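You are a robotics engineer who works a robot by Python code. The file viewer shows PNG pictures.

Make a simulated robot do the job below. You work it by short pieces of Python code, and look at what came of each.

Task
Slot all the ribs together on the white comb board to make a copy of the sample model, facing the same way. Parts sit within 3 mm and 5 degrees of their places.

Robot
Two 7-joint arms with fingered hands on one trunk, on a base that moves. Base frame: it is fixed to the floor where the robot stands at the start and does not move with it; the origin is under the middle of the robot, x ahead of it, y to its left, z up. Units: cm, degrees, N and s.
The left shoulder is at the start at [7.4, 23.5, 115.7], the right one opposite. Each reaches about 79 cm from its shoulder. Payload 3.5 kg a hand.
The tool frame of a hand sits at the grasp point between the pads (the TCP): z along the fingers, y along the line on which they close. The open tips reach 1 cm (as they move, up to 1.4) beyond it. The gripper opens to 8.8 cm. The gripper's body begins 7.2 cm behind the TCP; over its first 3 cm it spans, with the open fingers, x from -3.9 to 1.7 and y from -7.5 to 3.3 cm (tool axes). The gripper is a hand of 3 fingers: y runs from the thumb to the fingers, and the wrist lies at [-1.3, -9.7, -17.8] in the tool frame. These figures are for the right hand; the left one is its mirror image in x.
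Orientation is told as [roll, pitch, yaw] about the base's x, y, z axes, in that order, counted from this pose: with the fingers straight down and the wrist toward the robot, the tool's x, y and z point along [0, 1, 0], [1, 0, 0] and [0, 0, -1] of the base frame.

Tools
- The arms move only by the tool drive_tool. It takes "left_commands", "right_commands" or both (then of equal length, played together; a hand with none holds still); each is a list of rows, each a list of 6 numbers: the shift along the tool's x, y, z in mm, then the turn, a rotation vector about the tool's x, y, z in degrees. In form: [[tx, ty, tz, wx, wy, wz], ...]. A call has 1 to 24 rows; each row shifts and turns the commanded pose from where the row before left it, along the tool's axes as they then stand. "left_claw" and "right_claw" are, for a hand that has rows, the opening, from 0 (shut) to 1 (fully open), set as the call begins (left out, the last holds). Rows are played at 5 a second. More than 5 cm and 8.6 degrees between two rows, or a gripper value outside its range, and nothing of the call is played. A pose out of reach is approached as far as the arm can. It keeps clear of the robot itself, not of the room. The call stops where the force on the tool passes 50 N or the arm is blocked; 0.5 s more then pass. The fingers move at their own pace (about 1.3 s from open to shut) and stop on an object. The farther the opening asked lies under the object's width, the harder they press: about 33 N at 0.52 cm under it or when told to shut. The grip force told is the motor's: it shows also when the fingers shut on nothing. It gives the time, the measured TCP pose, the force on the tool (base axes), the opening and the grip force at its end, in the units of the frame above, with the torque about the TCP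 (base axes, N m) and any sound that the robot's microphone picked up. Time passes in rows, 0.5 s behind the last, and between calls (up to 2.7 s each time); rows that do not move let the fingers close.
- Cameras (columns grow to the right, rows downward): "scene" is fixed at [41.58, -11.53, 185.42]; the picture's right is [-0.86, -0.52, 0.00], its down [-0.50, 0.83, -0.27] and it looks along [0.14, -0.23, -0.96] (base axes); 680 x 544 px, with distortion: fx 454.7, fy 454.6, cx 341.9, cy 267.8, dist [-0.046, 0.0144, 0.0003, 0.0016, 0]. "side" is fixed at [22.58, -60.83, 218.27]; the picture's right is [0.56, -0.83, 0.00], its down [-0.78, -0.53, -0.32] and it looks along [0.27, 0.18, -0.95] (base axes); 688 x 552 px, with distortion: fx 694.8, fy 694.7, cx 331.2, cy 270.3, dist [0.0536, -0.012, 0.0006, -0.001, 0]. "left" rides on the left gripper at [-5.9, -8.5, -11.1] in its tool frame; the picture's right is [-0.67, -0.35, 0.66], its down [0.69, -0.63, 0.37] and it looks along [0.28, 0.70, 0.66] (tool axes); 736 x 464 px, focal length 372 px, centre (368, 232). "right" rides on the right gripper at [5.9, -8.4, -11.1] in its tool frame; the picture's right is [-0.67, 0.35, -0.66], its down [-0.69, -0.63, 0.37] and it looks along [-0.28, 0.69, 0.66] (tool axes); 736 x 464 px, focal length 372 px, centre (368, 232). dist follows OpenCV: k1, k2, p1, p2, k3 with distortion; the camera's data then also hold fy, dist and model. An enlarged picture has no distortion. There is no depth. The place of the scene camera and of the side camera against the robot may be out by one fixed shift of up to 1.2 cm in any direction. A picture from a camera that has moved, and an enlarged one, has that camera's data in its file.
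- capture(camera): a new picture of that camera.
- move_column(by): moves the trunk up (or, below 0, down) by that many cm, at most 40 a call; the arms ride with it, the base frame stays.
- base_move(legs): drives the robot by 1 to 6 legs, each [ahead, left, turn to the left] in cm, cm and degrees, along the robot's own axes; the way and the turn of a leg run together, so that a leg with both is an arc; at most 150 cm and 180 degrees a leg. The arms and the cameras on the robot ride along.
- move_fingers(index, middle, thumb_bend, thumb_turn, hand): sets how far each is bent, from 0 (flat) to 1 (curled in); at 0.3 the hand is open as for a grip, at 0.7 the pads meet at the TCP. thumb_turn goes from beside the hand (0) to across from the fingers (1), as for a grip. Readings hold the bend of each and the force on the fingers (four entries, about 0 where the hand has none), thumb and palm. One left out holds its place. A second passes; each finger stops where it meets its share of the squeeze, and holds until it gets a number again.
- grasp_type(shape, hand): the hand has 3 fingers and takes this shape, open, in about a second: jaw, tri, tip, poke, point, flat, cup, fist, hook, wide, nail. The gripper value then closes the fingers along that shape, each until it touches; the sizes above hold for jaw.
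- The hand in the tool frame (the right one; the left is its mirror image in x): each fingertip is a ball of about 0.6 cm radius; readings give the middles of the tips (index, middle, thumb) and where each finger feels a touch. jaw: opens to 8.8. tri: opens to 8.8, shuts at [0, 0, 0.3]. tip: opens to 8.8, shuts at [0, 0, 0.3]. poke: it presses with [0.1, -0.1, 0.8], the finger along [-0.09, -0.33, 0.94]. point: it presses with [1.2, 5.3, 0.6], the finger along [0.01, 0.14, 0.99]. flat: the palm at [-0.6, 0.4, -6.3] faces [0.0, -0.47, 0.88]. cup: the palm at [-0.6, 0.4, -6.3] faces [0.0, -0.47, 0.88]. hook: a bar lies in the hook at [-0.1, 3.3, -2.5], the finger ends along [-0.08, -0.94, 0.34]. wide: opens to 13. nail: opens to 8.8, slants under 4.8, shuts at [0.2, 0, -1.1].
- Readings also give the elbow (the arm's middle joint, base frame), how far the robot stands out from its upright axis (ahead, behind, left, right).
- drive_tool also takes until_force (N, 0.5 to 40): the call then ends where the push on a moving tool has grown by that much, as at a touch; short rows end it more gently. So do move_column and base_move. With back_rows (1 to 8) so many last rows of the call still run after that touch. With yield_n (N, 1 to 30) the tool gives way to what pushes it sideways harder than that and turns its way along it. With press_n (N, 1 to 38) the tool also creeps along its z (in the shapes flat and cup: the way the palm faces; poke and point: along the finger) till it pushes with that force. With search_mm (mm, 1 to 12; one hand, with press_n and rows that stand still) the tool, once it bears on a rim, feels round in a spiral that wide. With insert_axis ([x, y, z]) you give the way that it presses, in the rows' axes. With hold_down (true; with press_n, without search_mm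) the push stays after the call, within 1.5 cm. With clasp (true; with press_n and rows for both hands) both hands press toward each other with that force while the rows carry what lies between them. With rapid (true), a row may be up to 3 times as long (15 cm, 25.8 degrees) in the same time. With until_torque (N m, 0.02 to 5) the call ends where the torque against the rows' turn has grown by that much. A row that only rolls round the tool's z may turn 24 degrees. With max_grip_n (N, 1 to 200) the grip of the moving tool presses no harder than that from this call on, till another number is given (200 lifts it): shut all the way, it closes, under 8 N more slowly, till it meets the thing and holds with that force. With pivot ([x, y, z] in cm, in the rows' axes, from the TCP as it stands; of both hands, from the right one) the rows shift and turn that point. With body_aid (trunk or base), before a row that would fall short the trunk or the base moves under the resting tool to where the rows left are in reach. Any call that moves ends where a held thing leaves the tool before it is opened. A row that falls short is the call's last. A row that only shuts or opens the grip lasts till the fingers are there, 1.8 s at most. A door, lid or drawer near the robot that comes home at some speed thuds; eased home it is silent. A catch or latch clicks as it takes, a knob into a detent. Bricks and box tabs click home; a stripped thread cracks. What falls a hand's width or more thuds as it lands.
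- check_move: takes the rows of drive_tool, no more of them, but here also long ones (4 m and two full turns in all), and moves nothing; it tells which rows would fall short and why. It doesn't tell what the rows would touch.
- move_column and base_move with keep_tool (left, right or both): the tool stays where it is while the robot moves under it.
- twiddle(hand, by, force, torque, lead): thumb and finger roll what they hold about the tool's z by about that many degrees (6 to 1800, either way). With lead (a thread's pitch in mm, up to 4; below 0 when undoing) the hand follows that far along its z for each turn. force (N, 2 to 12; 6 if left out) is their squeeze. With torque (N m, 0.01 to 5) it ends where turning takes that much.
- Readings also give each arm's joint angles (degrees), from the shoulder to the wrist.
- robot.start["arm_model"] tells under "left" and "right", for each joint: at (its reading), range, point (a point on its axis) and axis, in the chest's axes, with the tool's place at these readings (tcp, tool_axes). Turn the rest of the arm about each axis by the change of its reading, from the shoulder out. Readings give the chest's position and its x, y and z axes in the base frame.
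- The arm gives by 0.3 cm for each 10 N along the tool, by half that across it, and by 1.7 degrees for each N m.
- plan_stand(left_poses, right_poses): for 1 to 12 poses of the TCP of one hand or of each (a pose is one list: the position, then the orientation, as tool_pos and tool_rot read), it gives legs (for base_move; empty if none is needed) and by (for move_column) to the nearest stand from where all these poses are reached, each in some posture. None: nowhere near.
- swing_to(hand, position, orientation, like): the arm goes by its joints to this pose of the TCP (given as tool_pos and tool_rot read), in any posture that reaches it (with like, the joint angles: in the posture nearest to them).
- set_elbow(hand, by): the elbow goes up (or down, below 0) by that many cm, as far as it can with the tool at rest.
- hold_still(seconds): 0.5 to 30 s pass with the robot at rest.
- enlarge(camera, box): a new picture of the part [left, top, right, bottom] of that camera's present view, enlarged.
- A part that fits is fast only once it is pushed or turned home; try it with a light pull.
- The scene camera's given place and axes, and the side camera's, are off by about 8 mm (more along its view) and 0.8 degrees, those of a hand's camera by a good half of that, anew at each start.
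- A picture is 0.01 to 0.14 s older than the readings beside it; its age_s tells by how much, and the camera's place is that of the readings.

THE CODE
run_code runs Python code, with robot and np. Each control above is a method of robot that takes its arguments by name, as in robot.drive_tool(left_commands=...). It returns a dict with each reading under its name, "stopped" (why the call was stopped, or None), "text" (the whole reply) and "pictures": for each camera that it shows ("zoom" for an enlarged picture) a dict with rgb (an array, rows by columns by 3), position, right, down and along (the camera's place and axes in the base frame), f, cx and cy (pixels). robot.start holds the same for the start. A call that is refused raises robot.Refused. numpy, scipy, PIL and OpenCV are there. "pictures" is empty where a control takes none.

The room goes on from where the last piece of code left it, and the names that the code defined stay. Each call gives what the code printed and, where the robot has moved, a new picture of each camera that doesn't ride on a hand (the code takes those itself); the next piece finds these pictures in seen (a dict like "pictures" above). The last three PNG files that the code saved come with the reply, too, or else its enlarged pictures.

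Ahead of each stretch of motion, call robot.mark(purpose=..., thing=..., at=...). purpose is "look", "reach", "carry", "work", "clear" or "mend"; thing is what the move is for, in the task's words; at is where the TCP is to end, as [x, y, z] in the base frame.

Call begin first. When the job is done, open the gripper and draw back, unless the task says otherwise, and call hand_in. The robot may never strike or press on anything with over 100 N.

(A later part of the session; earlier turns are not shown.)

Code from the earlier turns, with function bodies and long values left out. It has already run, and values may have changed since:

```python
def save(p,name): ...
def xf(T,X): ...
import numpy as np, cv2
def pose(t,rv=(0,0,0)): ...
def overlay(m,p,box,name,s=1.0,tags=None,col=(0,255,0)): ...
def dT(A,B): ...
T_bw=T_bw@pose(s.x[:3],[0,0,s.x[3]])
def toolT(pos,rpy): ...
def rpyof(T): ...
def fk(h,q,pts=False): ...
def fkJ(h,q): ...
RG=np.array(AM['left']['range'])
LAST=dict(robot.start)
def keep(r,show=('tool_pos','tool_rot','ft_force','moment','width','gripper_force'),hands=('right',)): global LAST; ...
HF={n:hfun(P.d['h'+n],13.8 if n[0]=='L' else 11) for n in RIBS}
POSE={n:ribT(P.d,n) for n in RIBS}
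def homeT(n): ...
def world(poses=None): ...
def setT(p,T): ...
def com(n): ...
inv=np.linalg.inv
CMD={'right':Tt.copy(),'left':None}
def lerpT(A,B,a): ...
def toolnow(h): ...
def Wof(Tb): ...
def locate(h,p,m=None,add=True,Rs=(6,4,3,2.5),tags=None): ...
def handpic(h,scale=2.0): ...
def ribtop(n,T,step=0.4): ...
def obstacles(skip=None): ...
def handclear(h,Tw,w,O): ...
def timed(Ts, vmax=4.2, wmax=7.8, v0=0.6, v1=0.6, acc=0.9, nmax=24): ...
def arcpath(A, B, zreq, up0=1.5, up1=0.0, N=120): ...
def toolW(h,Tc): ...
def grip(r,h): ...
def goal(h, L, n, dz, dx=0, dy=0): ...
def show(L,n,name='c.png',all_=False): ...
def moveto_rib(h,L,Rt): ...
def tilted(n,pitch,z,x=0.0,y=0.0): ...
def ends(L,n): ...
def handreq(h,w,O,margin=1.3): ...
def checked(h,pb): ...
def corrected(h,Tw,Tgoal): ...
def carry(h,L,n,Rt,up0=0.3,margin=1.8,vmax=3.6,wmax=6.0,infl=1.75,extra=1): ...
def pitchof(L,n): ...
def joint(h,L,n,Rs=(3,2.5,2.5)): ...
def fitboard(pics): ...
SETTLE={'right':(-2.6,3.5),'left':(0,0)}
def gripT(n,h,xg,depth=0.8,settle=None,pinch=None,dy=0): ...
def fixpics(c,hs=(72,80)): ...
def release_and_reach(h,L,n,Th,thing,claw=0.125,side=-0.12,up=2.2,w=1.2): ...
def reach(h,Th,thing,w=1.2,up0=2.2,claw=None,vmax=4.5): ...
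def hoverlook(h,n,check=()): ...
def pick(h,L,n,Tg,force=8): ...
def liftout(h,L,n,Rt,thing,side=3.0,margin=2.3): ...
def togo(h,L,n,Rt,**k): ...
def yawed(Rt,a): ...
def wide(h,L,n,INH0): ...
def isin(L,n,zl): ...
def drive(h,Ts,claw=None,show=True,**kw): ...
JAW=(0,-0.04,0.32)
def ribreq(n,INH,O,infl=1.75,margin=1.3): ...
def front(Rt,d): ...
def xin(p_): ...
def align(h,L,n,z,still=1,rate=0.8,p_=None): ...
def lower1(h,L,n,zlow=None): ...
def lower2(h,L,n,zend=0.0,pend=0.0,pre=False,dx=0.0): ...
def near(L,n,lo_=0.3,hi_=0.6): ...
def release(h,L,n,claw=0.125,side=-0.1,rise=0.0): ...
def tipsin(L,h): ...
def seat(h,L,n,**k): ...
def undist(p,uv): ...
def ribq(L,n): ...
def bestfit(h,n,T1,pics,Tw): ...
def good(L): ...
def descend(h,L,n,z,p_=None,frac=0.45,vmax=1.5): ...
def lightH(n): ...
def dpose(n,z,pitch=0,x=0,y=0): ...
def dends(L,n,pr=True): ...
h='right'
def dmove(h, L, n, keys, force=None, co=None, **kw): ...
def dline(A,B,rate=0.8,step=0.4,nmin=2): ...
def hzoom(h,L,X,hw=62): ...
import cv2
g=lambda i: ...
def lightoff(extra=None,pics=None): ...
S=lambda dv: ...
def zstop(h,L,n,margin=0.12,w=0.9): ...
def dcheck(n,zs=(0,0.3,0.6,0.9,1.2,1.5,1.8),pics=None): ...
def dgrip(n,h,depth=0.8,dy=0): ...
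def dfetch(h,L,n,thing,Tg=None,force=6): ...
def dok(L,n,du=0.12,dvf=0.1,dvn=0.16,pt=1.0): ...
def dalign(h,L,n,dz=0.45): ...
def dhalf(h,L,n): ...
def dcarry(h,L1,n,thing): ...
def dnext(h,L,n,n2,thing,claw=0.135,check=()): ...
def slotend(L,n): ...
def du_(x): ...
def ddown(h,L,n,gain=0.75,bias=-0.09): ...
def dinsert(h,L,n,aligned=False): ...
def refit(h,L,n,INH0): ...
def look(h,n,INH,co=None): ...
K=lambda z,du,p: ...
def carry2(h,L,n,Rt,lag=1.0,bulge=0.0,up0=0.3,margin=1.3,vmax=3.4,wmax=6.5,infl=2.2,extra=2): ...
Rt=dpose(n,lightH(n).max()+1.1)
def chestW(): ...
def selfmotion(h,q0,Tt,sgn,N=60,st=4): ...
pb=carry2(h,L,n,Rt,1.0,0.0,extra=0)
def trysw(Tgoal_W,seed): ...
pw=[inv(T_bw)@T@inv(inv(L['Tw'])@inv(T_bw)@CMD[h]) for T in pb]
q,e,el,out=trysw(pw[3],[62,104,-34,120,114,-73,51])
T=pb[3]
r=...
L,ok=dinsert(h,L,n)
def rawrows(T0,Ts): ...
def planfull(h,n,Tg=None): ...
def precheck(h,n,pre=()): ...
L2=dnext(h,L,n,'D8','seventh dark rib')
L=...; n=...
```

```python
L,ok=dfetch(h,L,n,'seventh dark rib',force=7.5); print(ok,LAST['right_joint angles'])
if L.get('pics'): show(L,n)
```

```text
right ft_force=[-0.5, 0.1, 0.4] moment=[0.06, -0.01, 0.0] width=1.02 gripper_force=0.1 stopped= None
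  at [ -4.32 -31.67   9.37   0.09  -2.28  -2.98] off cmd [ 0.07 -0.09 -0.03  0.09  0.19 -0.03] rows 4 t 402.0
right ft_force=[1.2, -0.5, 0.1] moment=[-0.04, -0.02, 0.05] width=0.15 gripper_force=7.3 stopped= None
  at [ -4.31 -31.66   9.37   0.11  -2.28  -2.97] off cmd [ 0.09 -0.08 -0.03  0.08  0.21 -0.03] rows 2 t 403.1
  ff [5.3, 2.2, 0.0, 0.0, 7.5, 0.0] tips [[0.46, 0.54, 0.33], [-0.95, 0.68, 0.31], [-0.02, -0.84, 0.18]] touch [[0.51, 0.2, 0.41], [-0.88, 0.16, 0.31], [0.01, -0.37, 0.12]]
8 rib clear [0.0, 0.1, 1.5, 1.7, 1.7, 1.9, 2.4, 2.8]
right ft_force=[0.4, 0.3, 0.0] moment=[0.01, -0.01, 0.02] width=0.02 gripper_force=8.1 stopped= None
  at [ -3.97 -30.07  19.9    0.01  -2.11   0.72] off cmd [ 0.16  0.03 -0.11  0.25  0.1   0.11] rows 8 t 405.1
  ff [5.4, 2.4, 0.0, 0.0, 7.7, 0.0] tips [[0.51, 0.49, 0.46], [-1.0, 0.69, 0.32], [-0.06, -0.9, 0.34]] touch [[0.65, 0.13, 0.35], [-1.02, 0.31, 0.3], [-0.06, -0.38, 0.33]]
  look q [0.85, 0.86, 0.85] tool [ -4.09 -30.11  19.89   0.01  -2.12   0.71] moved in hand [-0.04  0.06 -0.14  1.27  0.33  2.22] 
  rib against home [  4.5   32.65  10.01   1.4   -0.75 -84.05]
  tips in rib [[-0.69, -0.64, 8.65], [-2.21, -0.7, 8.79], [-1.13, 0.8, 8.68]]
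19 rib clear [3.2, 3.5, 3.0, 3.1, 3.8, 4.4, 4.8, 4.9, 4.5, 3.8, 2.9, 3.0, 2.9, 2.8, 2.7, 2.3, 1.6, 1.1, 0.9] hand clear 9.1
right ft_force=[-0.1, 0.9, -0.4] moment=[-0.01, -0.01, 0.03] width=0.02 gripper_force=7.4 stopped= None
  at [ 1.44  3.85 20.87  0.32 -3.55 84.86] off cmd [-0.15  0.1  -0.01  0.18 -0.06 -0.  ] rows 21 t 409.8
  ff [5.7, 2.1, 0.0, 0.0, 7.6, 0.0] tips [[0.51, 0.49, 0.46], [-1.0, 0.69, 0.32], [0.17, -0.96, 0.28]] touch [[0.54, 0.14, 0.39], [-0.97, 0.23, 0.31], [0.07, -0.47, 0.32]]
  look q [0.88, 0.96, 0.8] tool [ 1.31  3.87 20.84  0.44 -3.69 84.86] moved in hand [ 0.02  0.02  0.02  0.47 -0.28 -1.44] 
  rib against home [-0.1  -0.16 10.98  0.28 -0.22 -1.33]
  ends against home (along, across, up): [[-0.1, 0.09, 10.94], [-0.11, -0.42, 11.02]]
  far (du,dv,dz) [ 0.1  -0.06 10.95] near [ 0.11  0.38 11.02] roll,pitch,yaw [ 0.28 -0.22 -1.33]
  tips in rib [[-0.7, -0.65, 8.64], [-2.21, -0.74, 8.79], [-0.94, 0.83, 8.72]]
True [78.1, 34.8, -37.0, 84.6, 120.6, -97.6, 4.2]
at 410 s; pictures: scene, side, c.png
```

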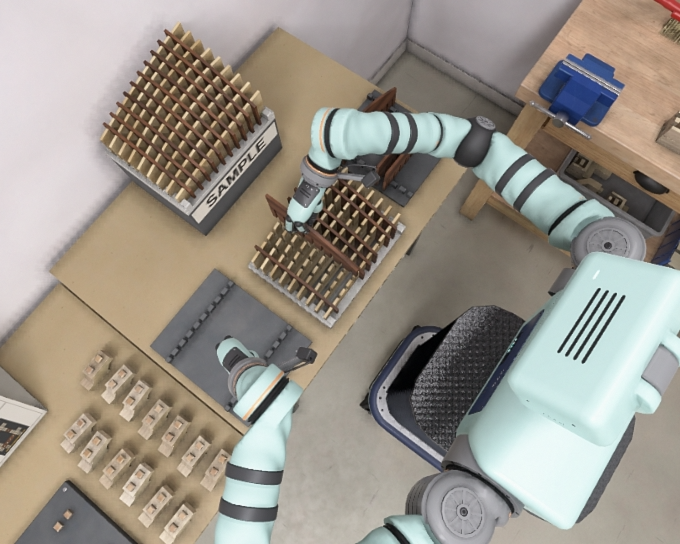

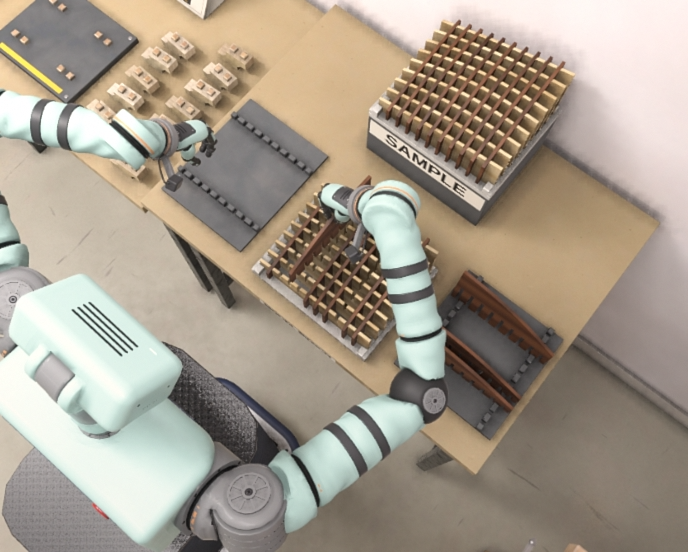

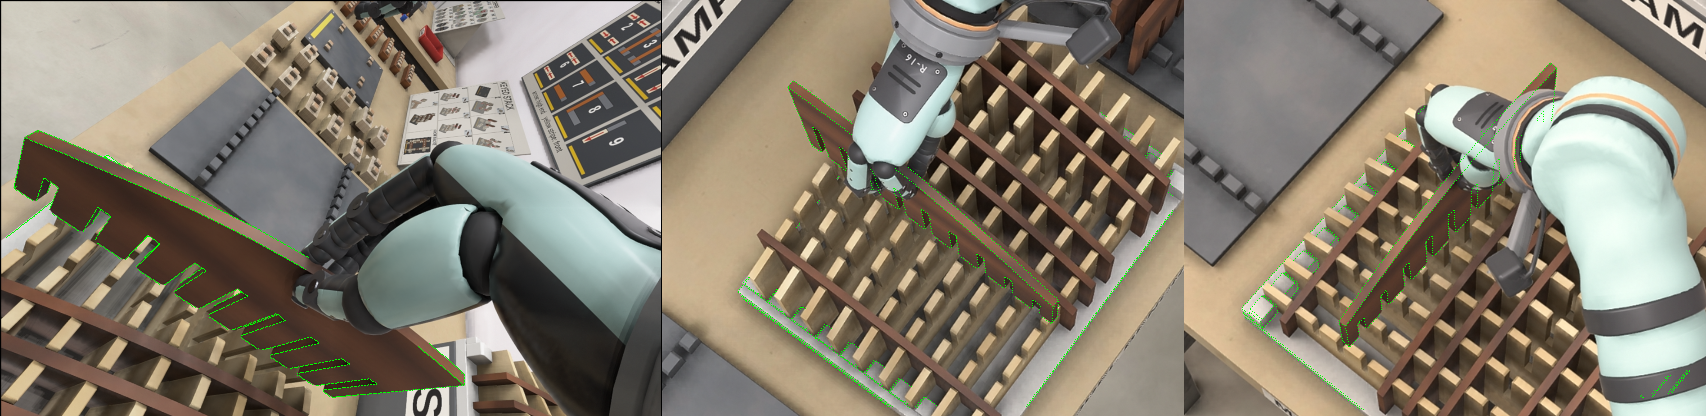

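```python
L,ok=dinsert(h,L,n); print(ok); tipsin(L,h); show(L,n)
```

```text
right ft_force=[-0.9, 0.0, -0.7] moment=[-0.02, 0.03, 0.0] width=0.02 gripper_force=7.1 stopped= None
  at [ 1.2   3.69 20.33  0.2  -3.85 86.47] off cmd [-0.04  0.11 -0.03  0.18  0.03 -0.27] rows 3 t 410.6
  ff [5.5, 2.1, 0.0, 0.1, 7.7, 0.1] tips [[0.51, 0.49, 0.46], [-1.0, 0.69, 0.32], [0.17, -0.96, 0.28]] touch [[0.62, 0.08, 0.32], [-1.04, 0.11, 0.31], [0.15, -0.43, 0.33]]
  look q [0.94, 0.92, 0.76] tool [ 1.19  3.64 20.31  0.17 -3.96 86.42] moved in hand [-0.    0.01  0.01 -0.02 -0.01  0.01] 
  rib against home [-0.02  0.07 10.45  0.    0.06  0.22]
  far (du,dv,dz) [ 0.02 -0.03 10.46] near [ 0.02 -0.1  10.45] roll,pitch,yaw [0.   0.06 0.22]
right ft_force=[0.0, 0.2, -0.5] moment=[0.02, 0.01, -0.02] width=0.02 gripper_force=7.2 stopped= None
  at [ 1.28  3.75 15.15  0.29 -3.82 85.9 ] off cmd [-0.14  0.1   0.12  0.21  0.05  0.07] rows 13 t 413.6
  ff [5.6, 2.1, 0.1, 0.1, 7.7, 0.0] tips [[0.51, 0.49, 0.46], [-1.0, 0.69, 0.32], [0.17, -0.96, 0.28]] touch [[0.6, 0.11, 0.41], [-1.03, 0.15, 0.38], [0.12, -0.49, 0.31]]
  look q [0.78, 0.91, 0.8] tool [ 1.16  3.75 15.14  0.18 -3.98 85.93] moved in hand [-0.04  0.01  0.03 -0.05 -0.29  0.12] 
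  rib against home [ 0.01 -0.04  5.33 -0.07 -0.24 -0.15]
  far (du,dv,dz) [-0.01  0.02  5.29] near [-0.01  0.06  5.37] roll,pitch,yaw [-0.07 -0.24 -0.15]
stop at 1.3 slot ends [[0.01, 0.02, 5.3], [0.01, 0.05, 5.36]]
right ft_force=[0.9, 0.1, 2.6] moment=[0.0, 0.01, 0.03] width=0.02 gripper_force=7.3 stopped= None
  at [ 0.95  3.73 11.32  0.28 -3.81 85.92] off cmd [ 0.16  0.09 -0.07  0.16  0.27  0.22] rows 13 t 416.6
  ff [6.1, 2.5, 0.0, 0.1, 8.3, 0.0] tips [[0.51, 0.49, 0.46], [-1.0, 0.69, 0.32], [0.17, -0.96, 0.28]] touch [[0.62, 0.07, 0.46], [-0.96, 0.27, 0.31], [0.03, -0.36, 0.3]]
  look q [0.93, 0.93, 0.84] tool [ 0.96  3.67 11.39  0.27 -3.85 85.91] moved in hand [ 0.04 -0.01  0.03 -0.36  2.03  0.19] 
  rib against home [-0.04 -0.01  1.57 -0.3   1.69  0.03]
  far (du,dv,dz) [0.04 0.01 1.85] near [0.05 0.   1.29] roll,pitch,yaw [-0.3   1.69  0.03]
False
  tips in rib [[-0.69, -0.66, 8.58], [-2.22, -0.74, 8.68], [-0.93, 0.82, 8.66]]
at 417 s; pictures: scene, side, c.png
```

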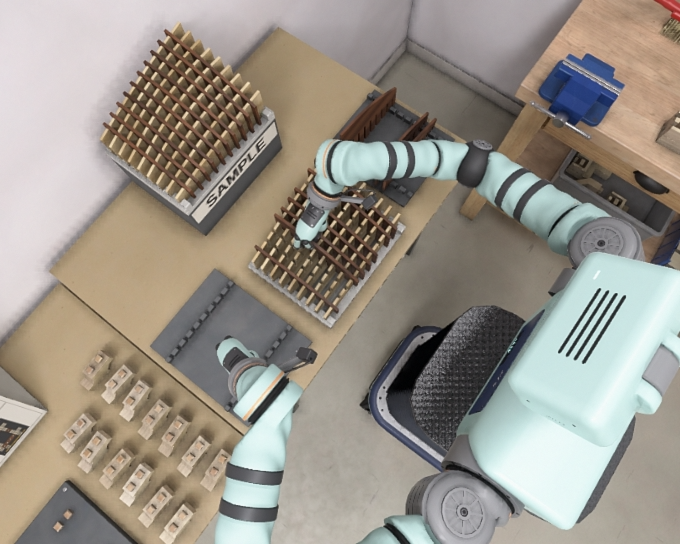

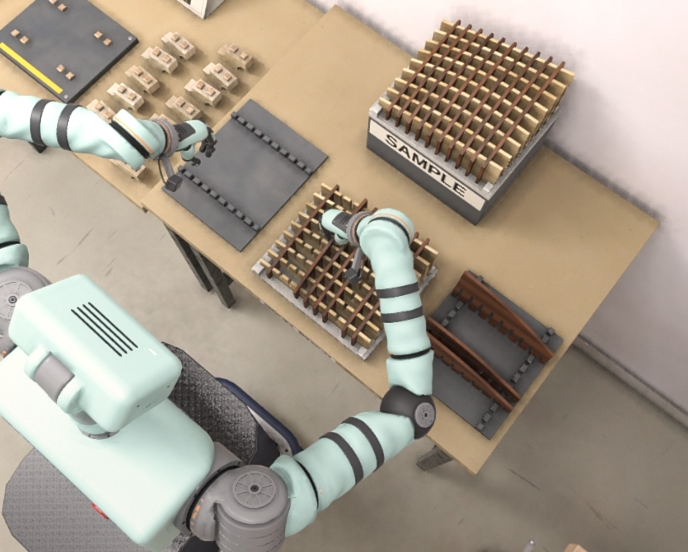

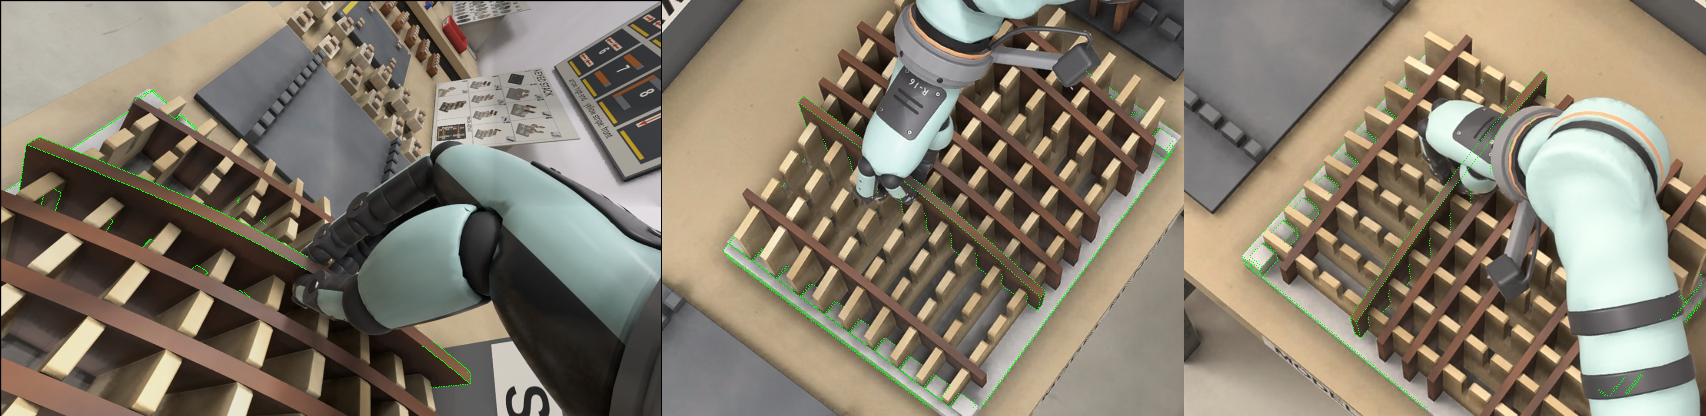

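```python
B=dpose(n,1.55)
L=dmove(h,L,n,[lerpT(L['Tr'],B,0.5),B],force=4); tipsin(L,h); show(L,n)
```

```text
right ft_force=[0.7, -0.2, -1.0] moment=[0.0, 0.01, -0.01] width=0.02 gripper_force=7.2 stopped= None
  at [ 1.31  3.7  11.09  1.41 -3.41 85.83] off cmd [ 0.02  0.03  0.1   0.14 -0.26  0.17] rows 2 t 417.3
  ff [5.6, 2.2, 0.1, 0.0, 8.1, 0.1] tips [[0.51, 0.49, 0.46], [-1.0, 0.69, 0.32], [0.17, -0.96, 0.28]] touch [[0.53, 0.07, 0.39], [-1.0, 0.18, 0.3], [0.08, -0.38, 0.23]]
  look q [0.9, 0.94, 0.83] tool [ 1.22  3.75 11.12  1.22 -3.67 85.86] moved in hand [-0.    0.02 -0.02  0.44 -1.04 -0.13] 
  rib against home [-0.    0.02  1.32  0.25 -0.3  -0.08]
  far (du,dv,dz) [ 0.   -0.03  1.26] near [ 0.   -0.    1.37] roll,pitch,yaw [ 0.25 -0.3  -0.08]
  tips in rib [[-0.69, -0.68, 8.6], [-2.21, -0.77, 8.73], [-0.93, 0.8, 8.67]]
at 417 s; pictures: scene, side, c.png
```

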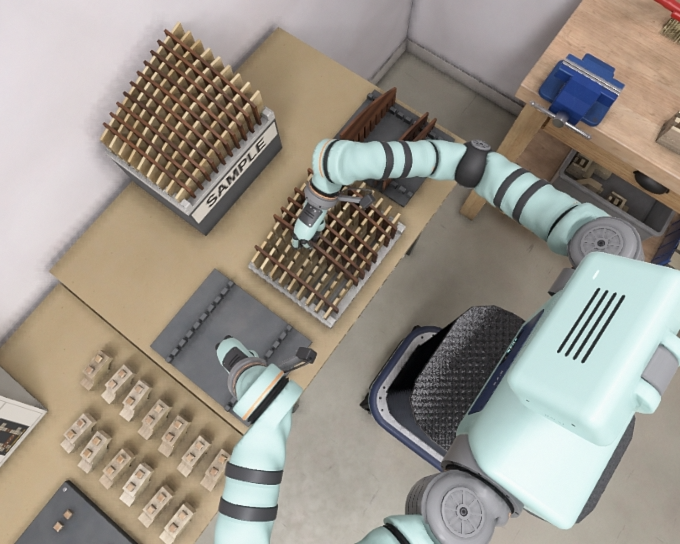

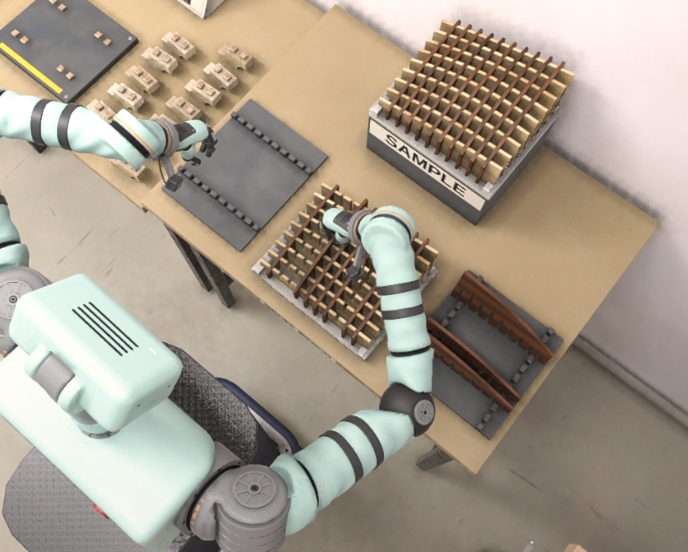

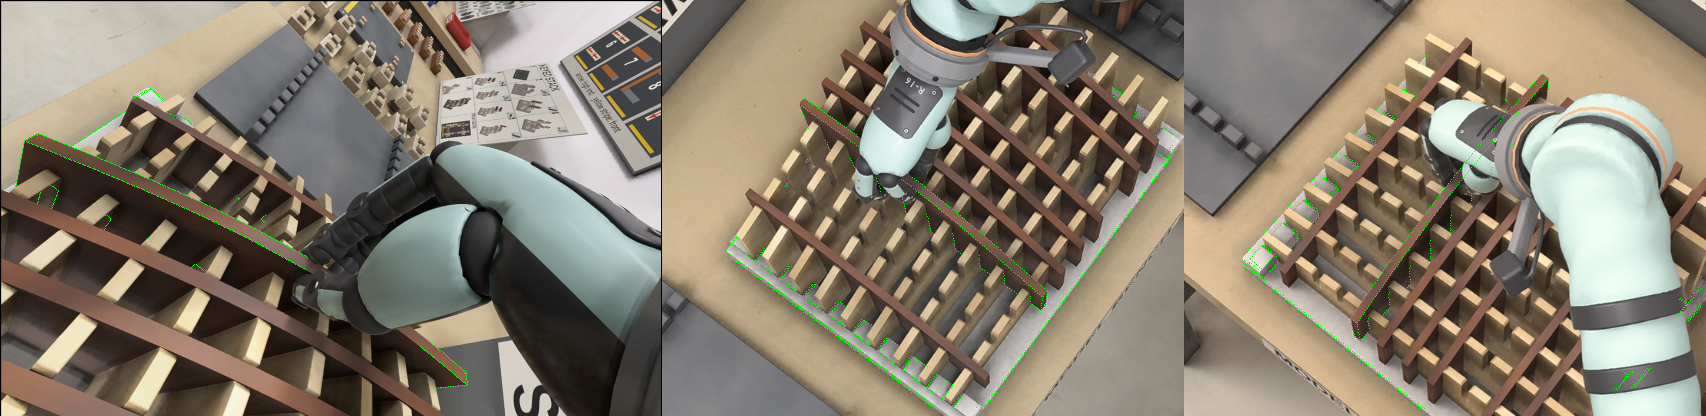

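```python
release(h,L,n,claw=0.135,side=0.0,rise=0.3); d=dcheck(n)
def gripyaw(n,h,yaw,depth=0.8):
    xg=float(com(n)[0]); X=xf(POSE[n],[xg,0,HF[n](xg)-depth]); ro,ya=SETTLE[h]; T=toolT([0,0,0],[0,ro,yaw-ya]); T[:3,3]=X-T[:3,:3]@np.array(JAW); return T
A=inv(T_bw)@CMD[h]; up=pose([0,0,8])@A
for k in ('D2','D6','D7'):
    for yaw in (0,180):
        Tg=gripyaw(k,'right',yaw); hov=pose([0,0,11])@Tg; Ts=[up,lerpT(up,hov,0.33),lerpT(up,hov,0.66),hov]+planfull('right',k,Tg)
        if len(Ts)>24: Ts=Ts[:6]+Ts[6:-2:2]+Ts[-2:]
        print(k,yaw,len(Ts),robot.check_move(right_commands=rawrows(CMD[h],[T_bw@T for T in Ts]))['text'].split('\n')[0][:330])
save(np.zeros((8,8,3),np.uint8),'c.png')
```

```text
right ft_force=[0.4, -0.2, 0.8] moment=[0.0, 0.0, 0.01] width=1.06 gripper_force=0.1 stopped= None
  at [ 1.33  3.72 11.44  1.39 -3.36 85.85] off cmd [-0.    0.05  0.06  0.2  -0.28  0.15] rows 4 t 419.2
  ff [0.0, 0.0, 0.0, 0.0, 0.0, 0.1] tips [[0.54, 1.26, 0.38], [-1.04, 1.28, 0.43], [0.03, -1.25, 0.35]] touch None
  placed D8 [(112, 112, 0.11, 0.93), (118, 132, 0.21, 0.8)] against home [ 0.01  0.01 -0.03 -0.06 -0.11  0.02]
D2 0 19 right hand would fall short: row 18, 19 (row 18: joint 5, 7 at its end (1 is at the shoulder); short by 3.3 cm and 6.0 degrees; another posture of the arm reaches the last pose; with body_aid the robot looks for a place from which the rows are in reach)
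D2 180 19 right hand would fall short: row 3, 4, 5, 6, 7, 8, 9, 10, 11, 12, 13, 14 (row 3: joint 5 at its end (1 is at the shoulder); short by 8.2 cm and 23.0 degrees; another posture of the arm reaches the last pose; with body_aid the robot looks for a place from which the rows are in reach)
D6 0 19 right hand would fall short: row 17, 18, 19 (row 17: joint 5, 7 at its end (1 is at the shoulder); short by 2.5 cm and 6.0 degrees; another posture of the arm reaches the last pose; with body_aid the robot looks for a place from which the rows are in reach)
D6 180 19 right hand would fall short: row 3, 4, 5, 6, 7, 8, 9, 10, 11, 12, 13, 14 (row 3: joint 5 at its end (1 is at the shoulder); short by 7.7 cm and 22.0 degrees; another posture of the arm reaches the last pose; with body_aid the robot looks for a place from which the rows are in reach)
D7 0 20 right hand would fall short: row 18, 19, 20 (row 18: joint 5, 7 at its end (1 is at the shoulder); short by 3.9 cm and 9.0 degrees; another posture of the arm reaches the last pose; with body_aid the robot looks for a place from which the rows are in reach)
D7 180 20 right hand would fall short: row 3, 4, 5, 6, 7, 8, 9, 10, 11, 12, 13, 14 (row 3: joint 5 at its end (1 is at the shoulder); short by 7.3 cm and 21.0 degrees; another posture of the arm reaches the last pose; with body_aid the robot looks for a place from which the rows are in reach)
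at 419 s; pictures: scene, side, c.png
```

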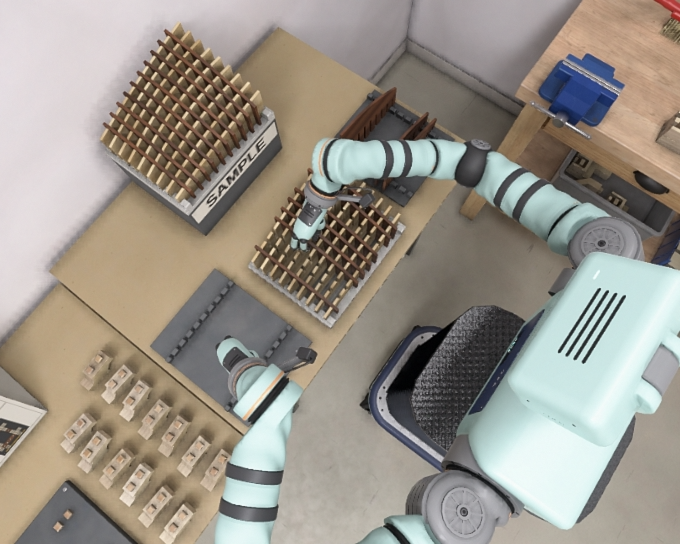

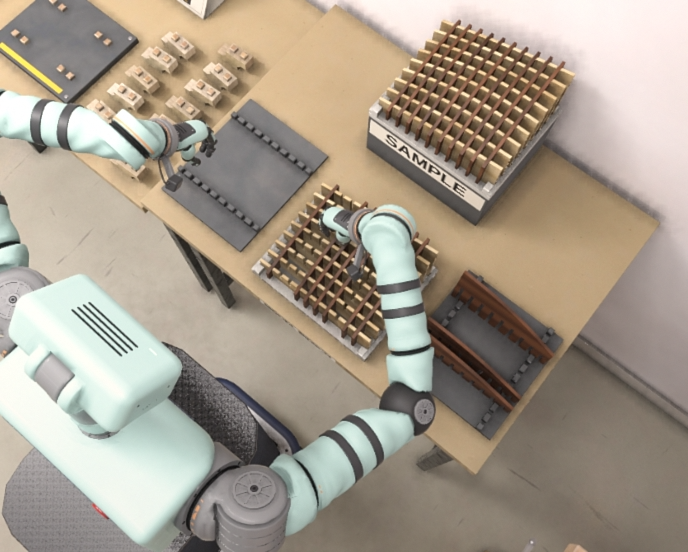

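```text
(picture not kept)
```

```python
print({k:v for k,v in LAST.items() if 'stand' in k or 'base' in k or 'robot' in k})
def simtrack(h,C,q,Ts,sub=4):
    Ci=inv(C); prev=C@fk(h,q); out=[]
    for T in Ts:
        k=max(1,int(np.ceil(max(np.linalg.norm(dT(prev,T)[:3])/1.0,np.linalg.norm(dT(prev,T)[3:])/2.5))))
        for i in range(k):
            Tt=Ci@lerpT(prev,T,(i+1)/k)
            for it in range(3):
                T_,J,pn=fkJ(h,q); e=np.r_[Tt[:3,3]-T_[:3,3],20*cv2.Rodrigues(Tt[:3,:3]@T_[:3,:3].T)[0].ravel()]
                q=np.clip(q+np.degrees(J.T@np.linalg.solve(J@J.T+0.3*np.eye(6),e)),RG[:,0],RG[:,1])
        T_,J,pn=fkJ(h,q); e=np.r_[Tt[:3,3]-T_[:3,3],20*cv2.Rodrigues(Tt[:3,:3]@T_[:3,:3].T)[0].ravel()]
        out.append(np.r_[q,np.linalg.norm(e),np.linalg.svd(J)[1][-1],xf(C,pn[3])]); prev=T
    return np.array(out)
Cw=chestW(); ql=np.array(LAST['left_joint angles']); PL={k:planfull('left',k) for k in ('D2','D6','D7')}
for du,dv in ((0,-25),(3,-25),(3,-22),(5,-22),(3,-28),(0,-30),(5,-25)):
    C=pose([du,dv,0])@Cw; q=ql.copy(); cur=C@fk('left',q); res=[]
    for k in ('D2','D6','D7'):
        up=cur.copy(); up[2,3]=max(cur[2,3],17.5); hov=PL[k][0].copy(); hov[2,3]=17.5
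        o=simtrack('left',C,q,[up,hov]+PL[k]); q=o[-1,:7]; cur=PL[k][-1]; res.append(o)
    o=np.vstack(res); print((du,dv),'err %.2f sv %.1f'%(o[:,7].max(),o[:,8].min()),'min',o[:,:7].min(0).round(),'max',o[:,:7].max(0).round(),'elbow z min',o[:,11].min().round())
```

```text
{'robot x, y, heading': [10.1, -27.19, -5.6], 'stands out': [58.9, 24.0, 56.4, 39.2]}
(0, -25) err 0.00 sv 6.3 min [  50.   11.  -83.   56.   78. -120.  -28.] max [110.  90. -16. 131. 145. -82. 132.] elbow z min 19.0
(3, -25) err 0.00 sv 7.5 min [  43.   15.  -84.   67.   81. -123.  -25.] max [111.  90. -11. 131. 146. -82. 140.] elbow z min 17.0
(3, -22) err 0.00 sv 6.6 min [  44.    8.  -84.   58.   81. -124.  -21.] max [112.  90. -10. 131. 142. -83. 139.] elbow z min 16.0
(5, -22) err 0.00 sv 7.4 min [  40.   10.  -85.   65.   83. -126.  -18.] max [112.  90.  -6. 131. 142. -83. 144.] elbow z min 15.0
(3, -28) err 0.00 sv 7.6 min [  43.   20.  -84.   74.   81. -121.  -30.] max [109.  90. -12. 131. 149. -81. 140.] elbow z min 19.0
(0, -30) err 0.00 sv 7.0 min [  50.   21.  -83.   68.   78. -121.  -35.] max [108.  90. -19. 131. 151. -81. 133.] elbow z min 21.0
(5, -25) err 0.00 sv 7.7 min [  39.   16.  -85.   73.   83. -125.  -23.] max [111.  90.  -6. 131. 146. -82. 145.] elbow z min 16.0
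at 419 s; pictures: none, as the robot has not moved
```

```python
Oall=np.vstack([obstacles()]+[ribtop(k,homeT(k)) for k in ('D2','D6','D7')])
def armclear(h,C,q):
    T,pn=fk(h,q,True); P_=xf(C,pn); S_=np.vstack([P_[i]+(P_[i+1]-P_[i])*np.linspace(0,1,8)[:,None] for i in (2,3,4,5)])
    d=np.linalg.norm(S_[:,None]-Oall[None],axis=2); return d.min()-5.5
for du,dv in ((0,-25),(1,-27),(0,-29),(3,-28)):
    C=pose([du,dv,0])@Cw; q=ql.copy(); cur=C@fk('left',q); print((du,dv))
    for k in ('D2','D6','D7'):
        up=cur.copy(); up[2,3]=max(cur[2,3],17.5); hov=PL[k][0].copy(); hov[2,3]=17.5
        o=simtrack('left',C,q,[up,hov]+PL[k]); q=o[-1,:7]; cur=PL[k][-1]
        print('  ',k,'pick',o[2,:7].round(),o[2,9:].round(),'place',o[-1,:7].round(),o[-1,9:].round(),'arm clear',round(min(armclear('left',C,x[:7]) for x in o),1))
im=seen['scene']['rgb'] if 'scene' in seen else None
for c_,X in (('scene',[-45,-45,-84]),):
    z=robot.enlarge(camera='scene',box=[380,60,680,300])['pictures']['zoom']['rgb']
z2=robot.enlarge(camera='side',box=[200,330,560,552])['pictures']['zoom']['rgb']
save(np.hstack([cv2.resize(z,(680,544)),cv2.resize(z2,(882,544))]),'c.png')
```

```text
(0, -25)
   D2 pick [101.  11. -83.  56.  82. -83. 101.] [-15.  -4.  32.] place [ 65.  53. -41.  88. 130. -88. -21.] [-21.  22.  24.] arm clear 8.5
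   D6 pick [  94.   17.  -79.   85.   79. -103.  127.] [-14.  -0.  29.] place [  54.   57.  -28.   81.  135. -103.  -28.] [-25.  25.  22.] arm clear 8.5
   D7 pick [  89.   16.  -75.   90.   78. -111.  131.] [-14.   0.  26.] place [  50.   52.  -16.   78.  133. -115.  -26.] [-25.  24.  19.] arm clear 8.6
(1, -27)
   D2 pick [101.  17. -83.  65.  82. -85. 105.] [-13.  -3.  32.] place [ 63.  57. -41.  91. 132. -87. -22.] [-21.  21.  24.] arm clear 8.5
   D6 pick [  94.   21.  -80.   92.   80. -104.  130.] [-13.  -0.  30.] place [  52.   61.  -27.   83.  137. -103.  -30.] [-25.  24.  22.] arm clear 8.5
   D7 pick [  89.   20.  -76.   97.   79. -113.  134.] [-13.   0.  27.] place [  47.   55.  -15.   79.  135. -115.  -27.] [-25.  23.  19.] arm clear 8.6
(0, -29)
   D2 pick [100.  19. -83.  66.  81. -84. 103.] [-14.  -4.  32.] place [ 64.  58. -41.  87. 135. -89. -26.] [-22.  20.  25.] arm clear 8.5
   D6 pick [  93.   24.  -79.   93.   79. -103.  127.] [-14.  -0.  29.] place [  54.   61.  -29.   77.  140. -105.  -34.] [-26.  22.  23.] arm clear 8.5
   D7 pick [  88.   23.  -76.   98.   78. -111.  132.] [-14.   0.  27.] place [  50.   57.  -18.   73.  138. -115.  -32.] [-26.  21.  20.] arm clear 8.6
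(3, -28)
   D2 pick [101.  20. -84.  74.  82. -88. 111.] [-11.  -2.  33.] place [ 61.  61. -40.  96. 133. -85. -22.] [-21.  22.  25.] arm clear 8.5
   D6 pick [  94.   23.  -81.   98.   82. -107.  135.] [-11.  -0.  30.] place [  48.   64.  -25.   87.  139. -102.  -30.] [-25.  25.  22.] arm clear 8.5
   D7 pick [  89.   22.  -78.  102.   81. -115.  140.] [-11.   0.  27.] place [  43.   56.  -12.   84.  137. -116.  -25.] [-25.  23.  19.] arm clear 8.6
at 419 s; pictures: c.png
```

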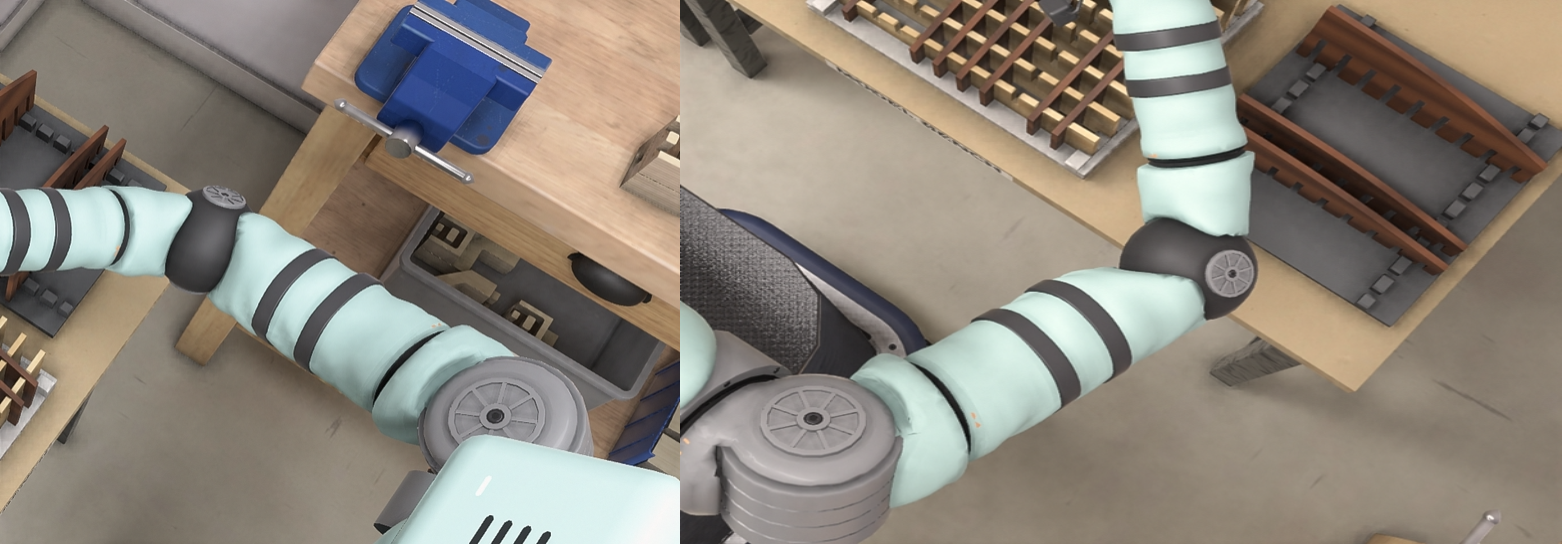

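```python
h='right'; O=obstacles(); A=inv(T_bw)@CMD[h]; Th=toolT([-12,-24,27],[0,0,40])
path=timed(arcpath(A,Th,handreq(h,1.1,O,2.0),up0=3.5),vmax=4.5,v0=0.7,v1=0.8,acc=1.0)
print(len(path),'hand clear',[round(float(handclear(h,T,1.1,O)),1) for T in path]); pb=[T_bw@T for T in path]
o=simtrack(h,Cw,np.array(LAST['right_joint angles']),path); print(o[-1].round())
robot.mark(purpose='clear',thing='placed dark ribs',at=list(pb[-1][:3,3].round(1)))
if checked(h,pb): r=drive(h,pb)
print(LAST['right_joint angles'],xf(inv(T_bw),LAST['right_elbow']).round(1),LAST['stands out'])
for k in ('D8','D9','D4','D5','D3','D1','D0'): dcheck(k,zs=(0,0.3))
_=lightoff()
save(np.zeros((8,8,3),np.uint8),'c.png')
```

```text
12 hand clear [0.8, 2.1, 3.8, 4.9, 6.5, 8.3, 10.5, 12.8, 15.4, 17.4, 18.6, 19.0]
[ 27.  97.   9. 124. 133. -84.  29.   0.   4. -40. -48.  35.]
right ft_force=[-0.1, -0.2, 0.5] moment=[0.0, 0.03, -0.02] width=1.06 gripper_force=0.0 stopped= None
  at [-11.88 -24.06  27.03   0.21   0.38  40.14] off cmd [-0.12  0.05 -0.03  0.38  0.21 -0.14] rows 12 t 422.2
[27.3, 97.2, 9.7, 123.9, 134.0, -84.7, 29.7] [-39.6 -48.3  35.1] [50.6, 24.0, 56.2, 60.1]
  placed D8 [(131, 131, 0.07, 0.97), (130, 131, 0.12, 0.87)] against home [ 0.01  0.01 -0.04 -0.09 -0.18  0.02]
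  placed D9 [(145, 145, 0.11, 0.95), (136, 136, 0.14, 0.93)] against home [ 0.02  0.01 -0.05 -0.06 -0.17  0.  ]
  placed D4 [(128, 128, 0.15, 0.98), (129, 129, 0.14, 0.81)] against home [ 0.02 -0.06  0.01 -0.69 -0.18  0.09]
  placed D5 [(130, 130, 0.09, 0.98), (133, 133, 0.15, 0.92)] against home [ 0.02 -0.    0.01 -0.12 -0.08  0.03]
  placed D3 [(132, 132, 0.1, 0.98), (131, 132, 0.15, 0.87)] against home [ 0.01 -0.    0.03 -0.06 -0.04  0.05]
  placed D1 [(129, 129, 0.09, 0.96), (134, 134, 0.13, 0.95)] against home [ 0.02 -0.    0.01 -0.09 -0.03  0.04]
  placed D0 [(123, 123, 0.08, 0.98), (143, 143, 0.15, 0.9)] against home [ 0.02 -0.02  0.03 -0.09 -0.08  0.1 ]
light ribs k=0..8 top du [0.03 0.03 0.03 0.03 0.03 0.03 0.03 0.03 0.02] 
   dv [0.03 0.02 0.01 0.01 0.01 0.01 0.01 0.01 0.01] 
   dz [-0.03 -0.03  0.03  0.01  0.04  0.07  0.03  0.06  0.03]
at 422 s; pictures: scene, side, c.png
```

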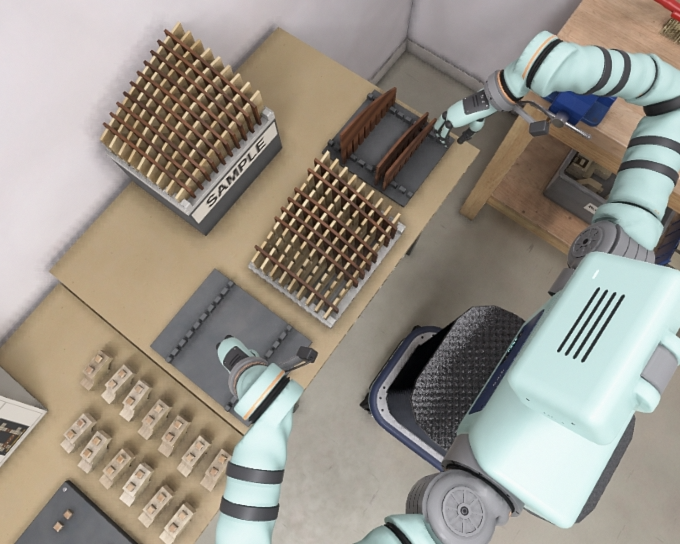

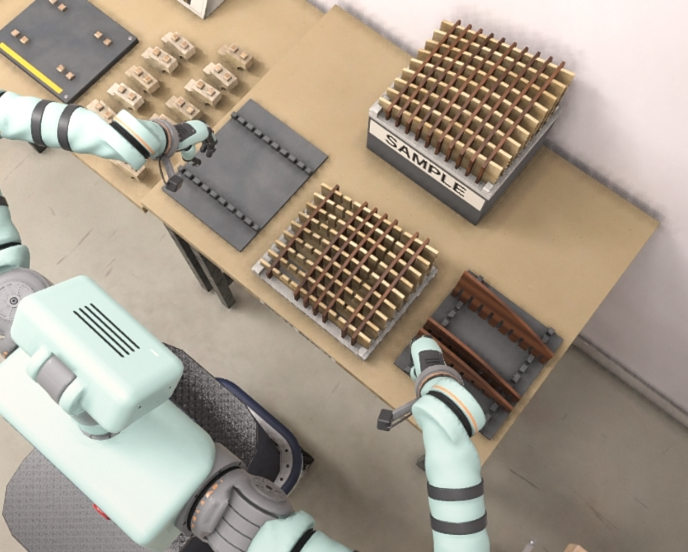

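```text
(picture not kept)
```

```python
h='left'; n='D2'; Tg=dgrip(n,h)
robot.mark(purpose='reach',thing='eighth dark rib',at=list((T_bw@Tg)[:3,3].round(1)))
r=robot.base_move(legs=[[1.0,-26.0,0.0]]); keep(r,hands=('left','right'))
print(r['robot x, y, heading'],r['stopped'],xf(inv(T_bw),[*r['robot x, y, heading'][:2],84.5]).round(1))
for k in ('left','right'): CMD[k]=toolnow(k); print(k,Wof(CMD[k]),xf(inv(T_bw),LAST[k+'_elbow']).round(1))
Cw=chestW()
A=inv(T_bw)@CMD[h]; hov=pose([0,0,2.6])@Tg
pre=timed(arcpath(A,hov,handreq(h,1.2,obstacles(),1.6),up0=0.3),vmax=9,v0=9,v1=9); precheck(h,n,pre)
```

```text
left tool_pos=[57.09, -33.2, 106.82] tool_rot=[0.0, -0.4, -5.7] ft_force=[-0.6, -0.2, 0.3] moment=[0.02, 0.01, -0.02] width=1.08 gripper_force=0.1 stopped= None
right tool_pos=[45.05, -85.4, 111.49] tool_rot=[0.2, 0.2, 34.5] ft_force=[0.0, -0.6, 0.3] moment=[0.0, -0.01, 0.02] width=1.06 gripper_force=0.0 stopped= None
[8.99, -52.58, -5.7] None [-50.1 -20.6   0. ]
left [-4.03  3.55 22.23  0.09 -0.3  -0.01] [-29.9  28.8  40.4]
right [-10.93 -49.67  26.96   0.14   0.27  40.08] [-38.4 -74.   35.2]
  precheck D2 20 every row is in reach
at 425 s; pictures: scene, side
```

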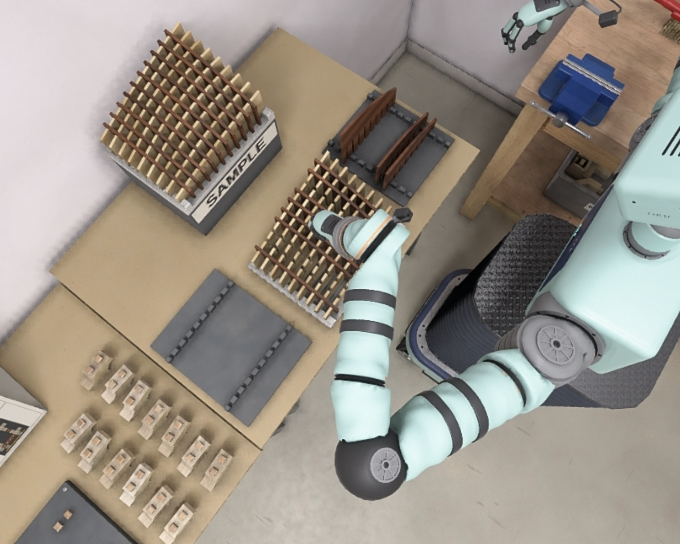

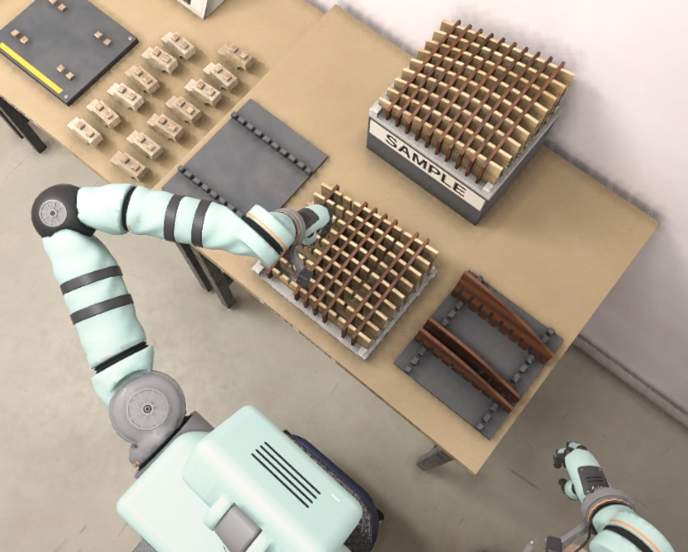

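```python
p=handpic(h); Tc=locate(h,p,add=False,Rs=(14,10,6,4,3,2.5)); q=setT(p,Tc)
print(dT(inv(T_bw)@CMD[h],toolW(h,Tc)).round(2))
save(overlay(world(),q,np.array([0,0,1472,928]),None,0.9),'c.png')
```

```text
cam fit {'n': 3310, 'tot': 3369, 'med': 0.22, 'in1': 0.93} tool in W [-4.13  3.44 22.17  0.04 -0.23 -0.02] minus predicted [-0.09 -0.11 -0.06]
[-0.11 -0.09  0.06  0.07 -0.04  0.01]
at 425 s; pictures: c.png
```

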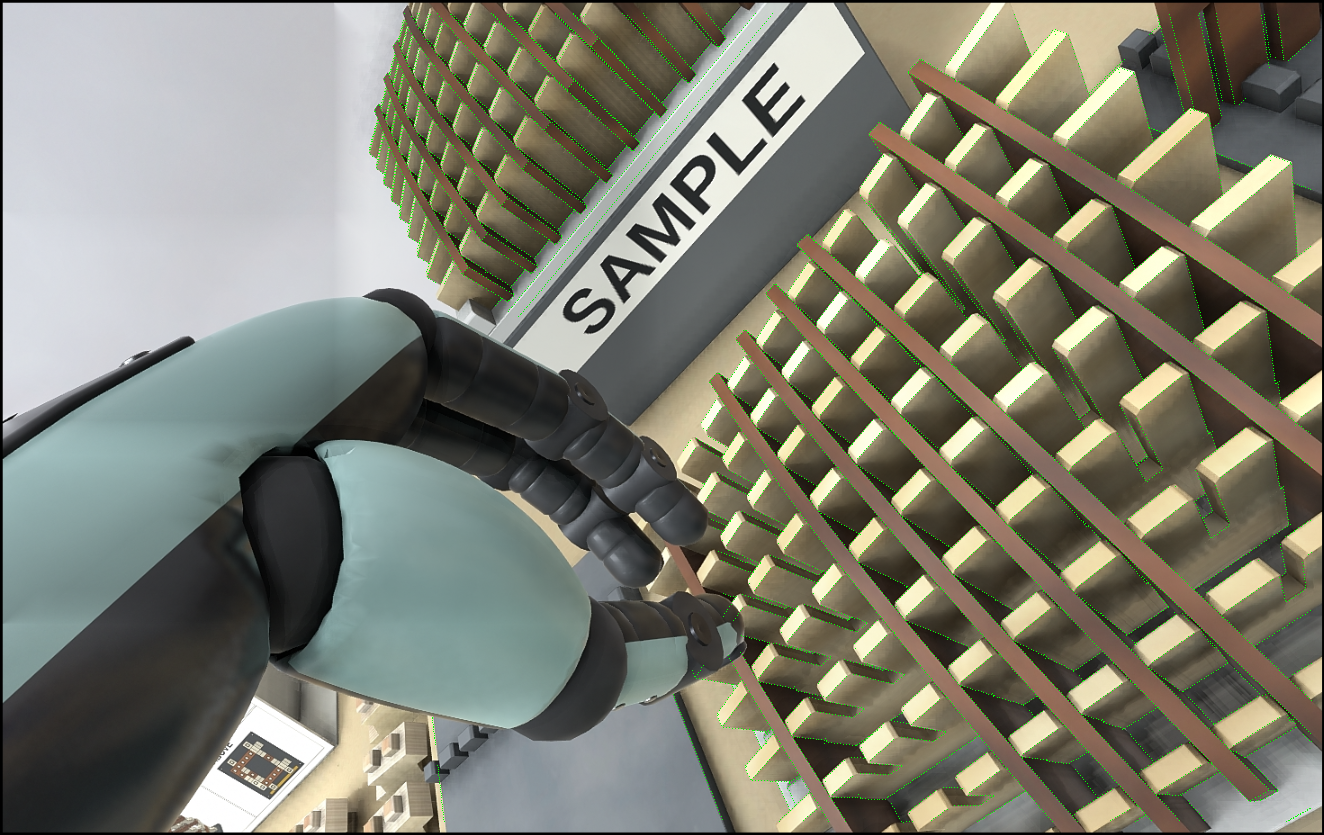

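```python
Tg=dgrip(n,h)
r=reach(h,pose([0,0,2.6])@Tg,'eighth dark rib',up0=-0.95)
if r is not None:
    L=hoverlook(h,n); show(L,n); print(LAST['left_joint angles'],LAST['left_width']); precheck(h,n)
```

```text
13 hand clear [11.2, 10.8, 9.8, 8.4, 6.8, 5.3, 3.7, 4.3, 3.1, 2.1, 1.6, 1.3, 1.2]
left ft_force=[0.4, 0.4, -0.2] moment=[0.02, -0.03, 0.01] width=1.08 gripper_force=0.1 stopped= None
  at [ 10.5  -29.23  13.75  -0.09  -2.11   3.  ] off cmd [ 0.05 -0.04 -0.07  0.19 -0.09 -0.  ] rows 13 t 428.2
cam fit {'n': 1080, 'tot': 1101, 'med': 0.21, 'in1': 0.95} tool in W [ 10.4  -29.25  13.64  -0.26  -2.18   2.92] minus predicted [-0.09 -0.03 -0.11]
  target D2 [(630, 640, 0.17, 0.99), (206, 223, 0.17, 0.94), (125, 170, 0.11, 0.88)] against model [-0.    0.    0.01 -0.02 -0.04 -0.  ]
  joint [(1374, 0.18, 0.95), (296, 0.1, 0.93), (188, 0.09, 0.91)] [-0.    0.01  0.04  0.01 -0.04  0.01] tool [ 10.41 -29.26  13.66  -0.25  -2.13   2.93] cmd [ 10.54 -29.28  13.68   0.    -2.3    3.  ]
[103.2, 16.3, -80.6, 65.3, 84.4, -88.8, 105.8] 1.08
  precheck D2 15 every row is in reach
at 428 s; pictures: scene, side, c.png
```

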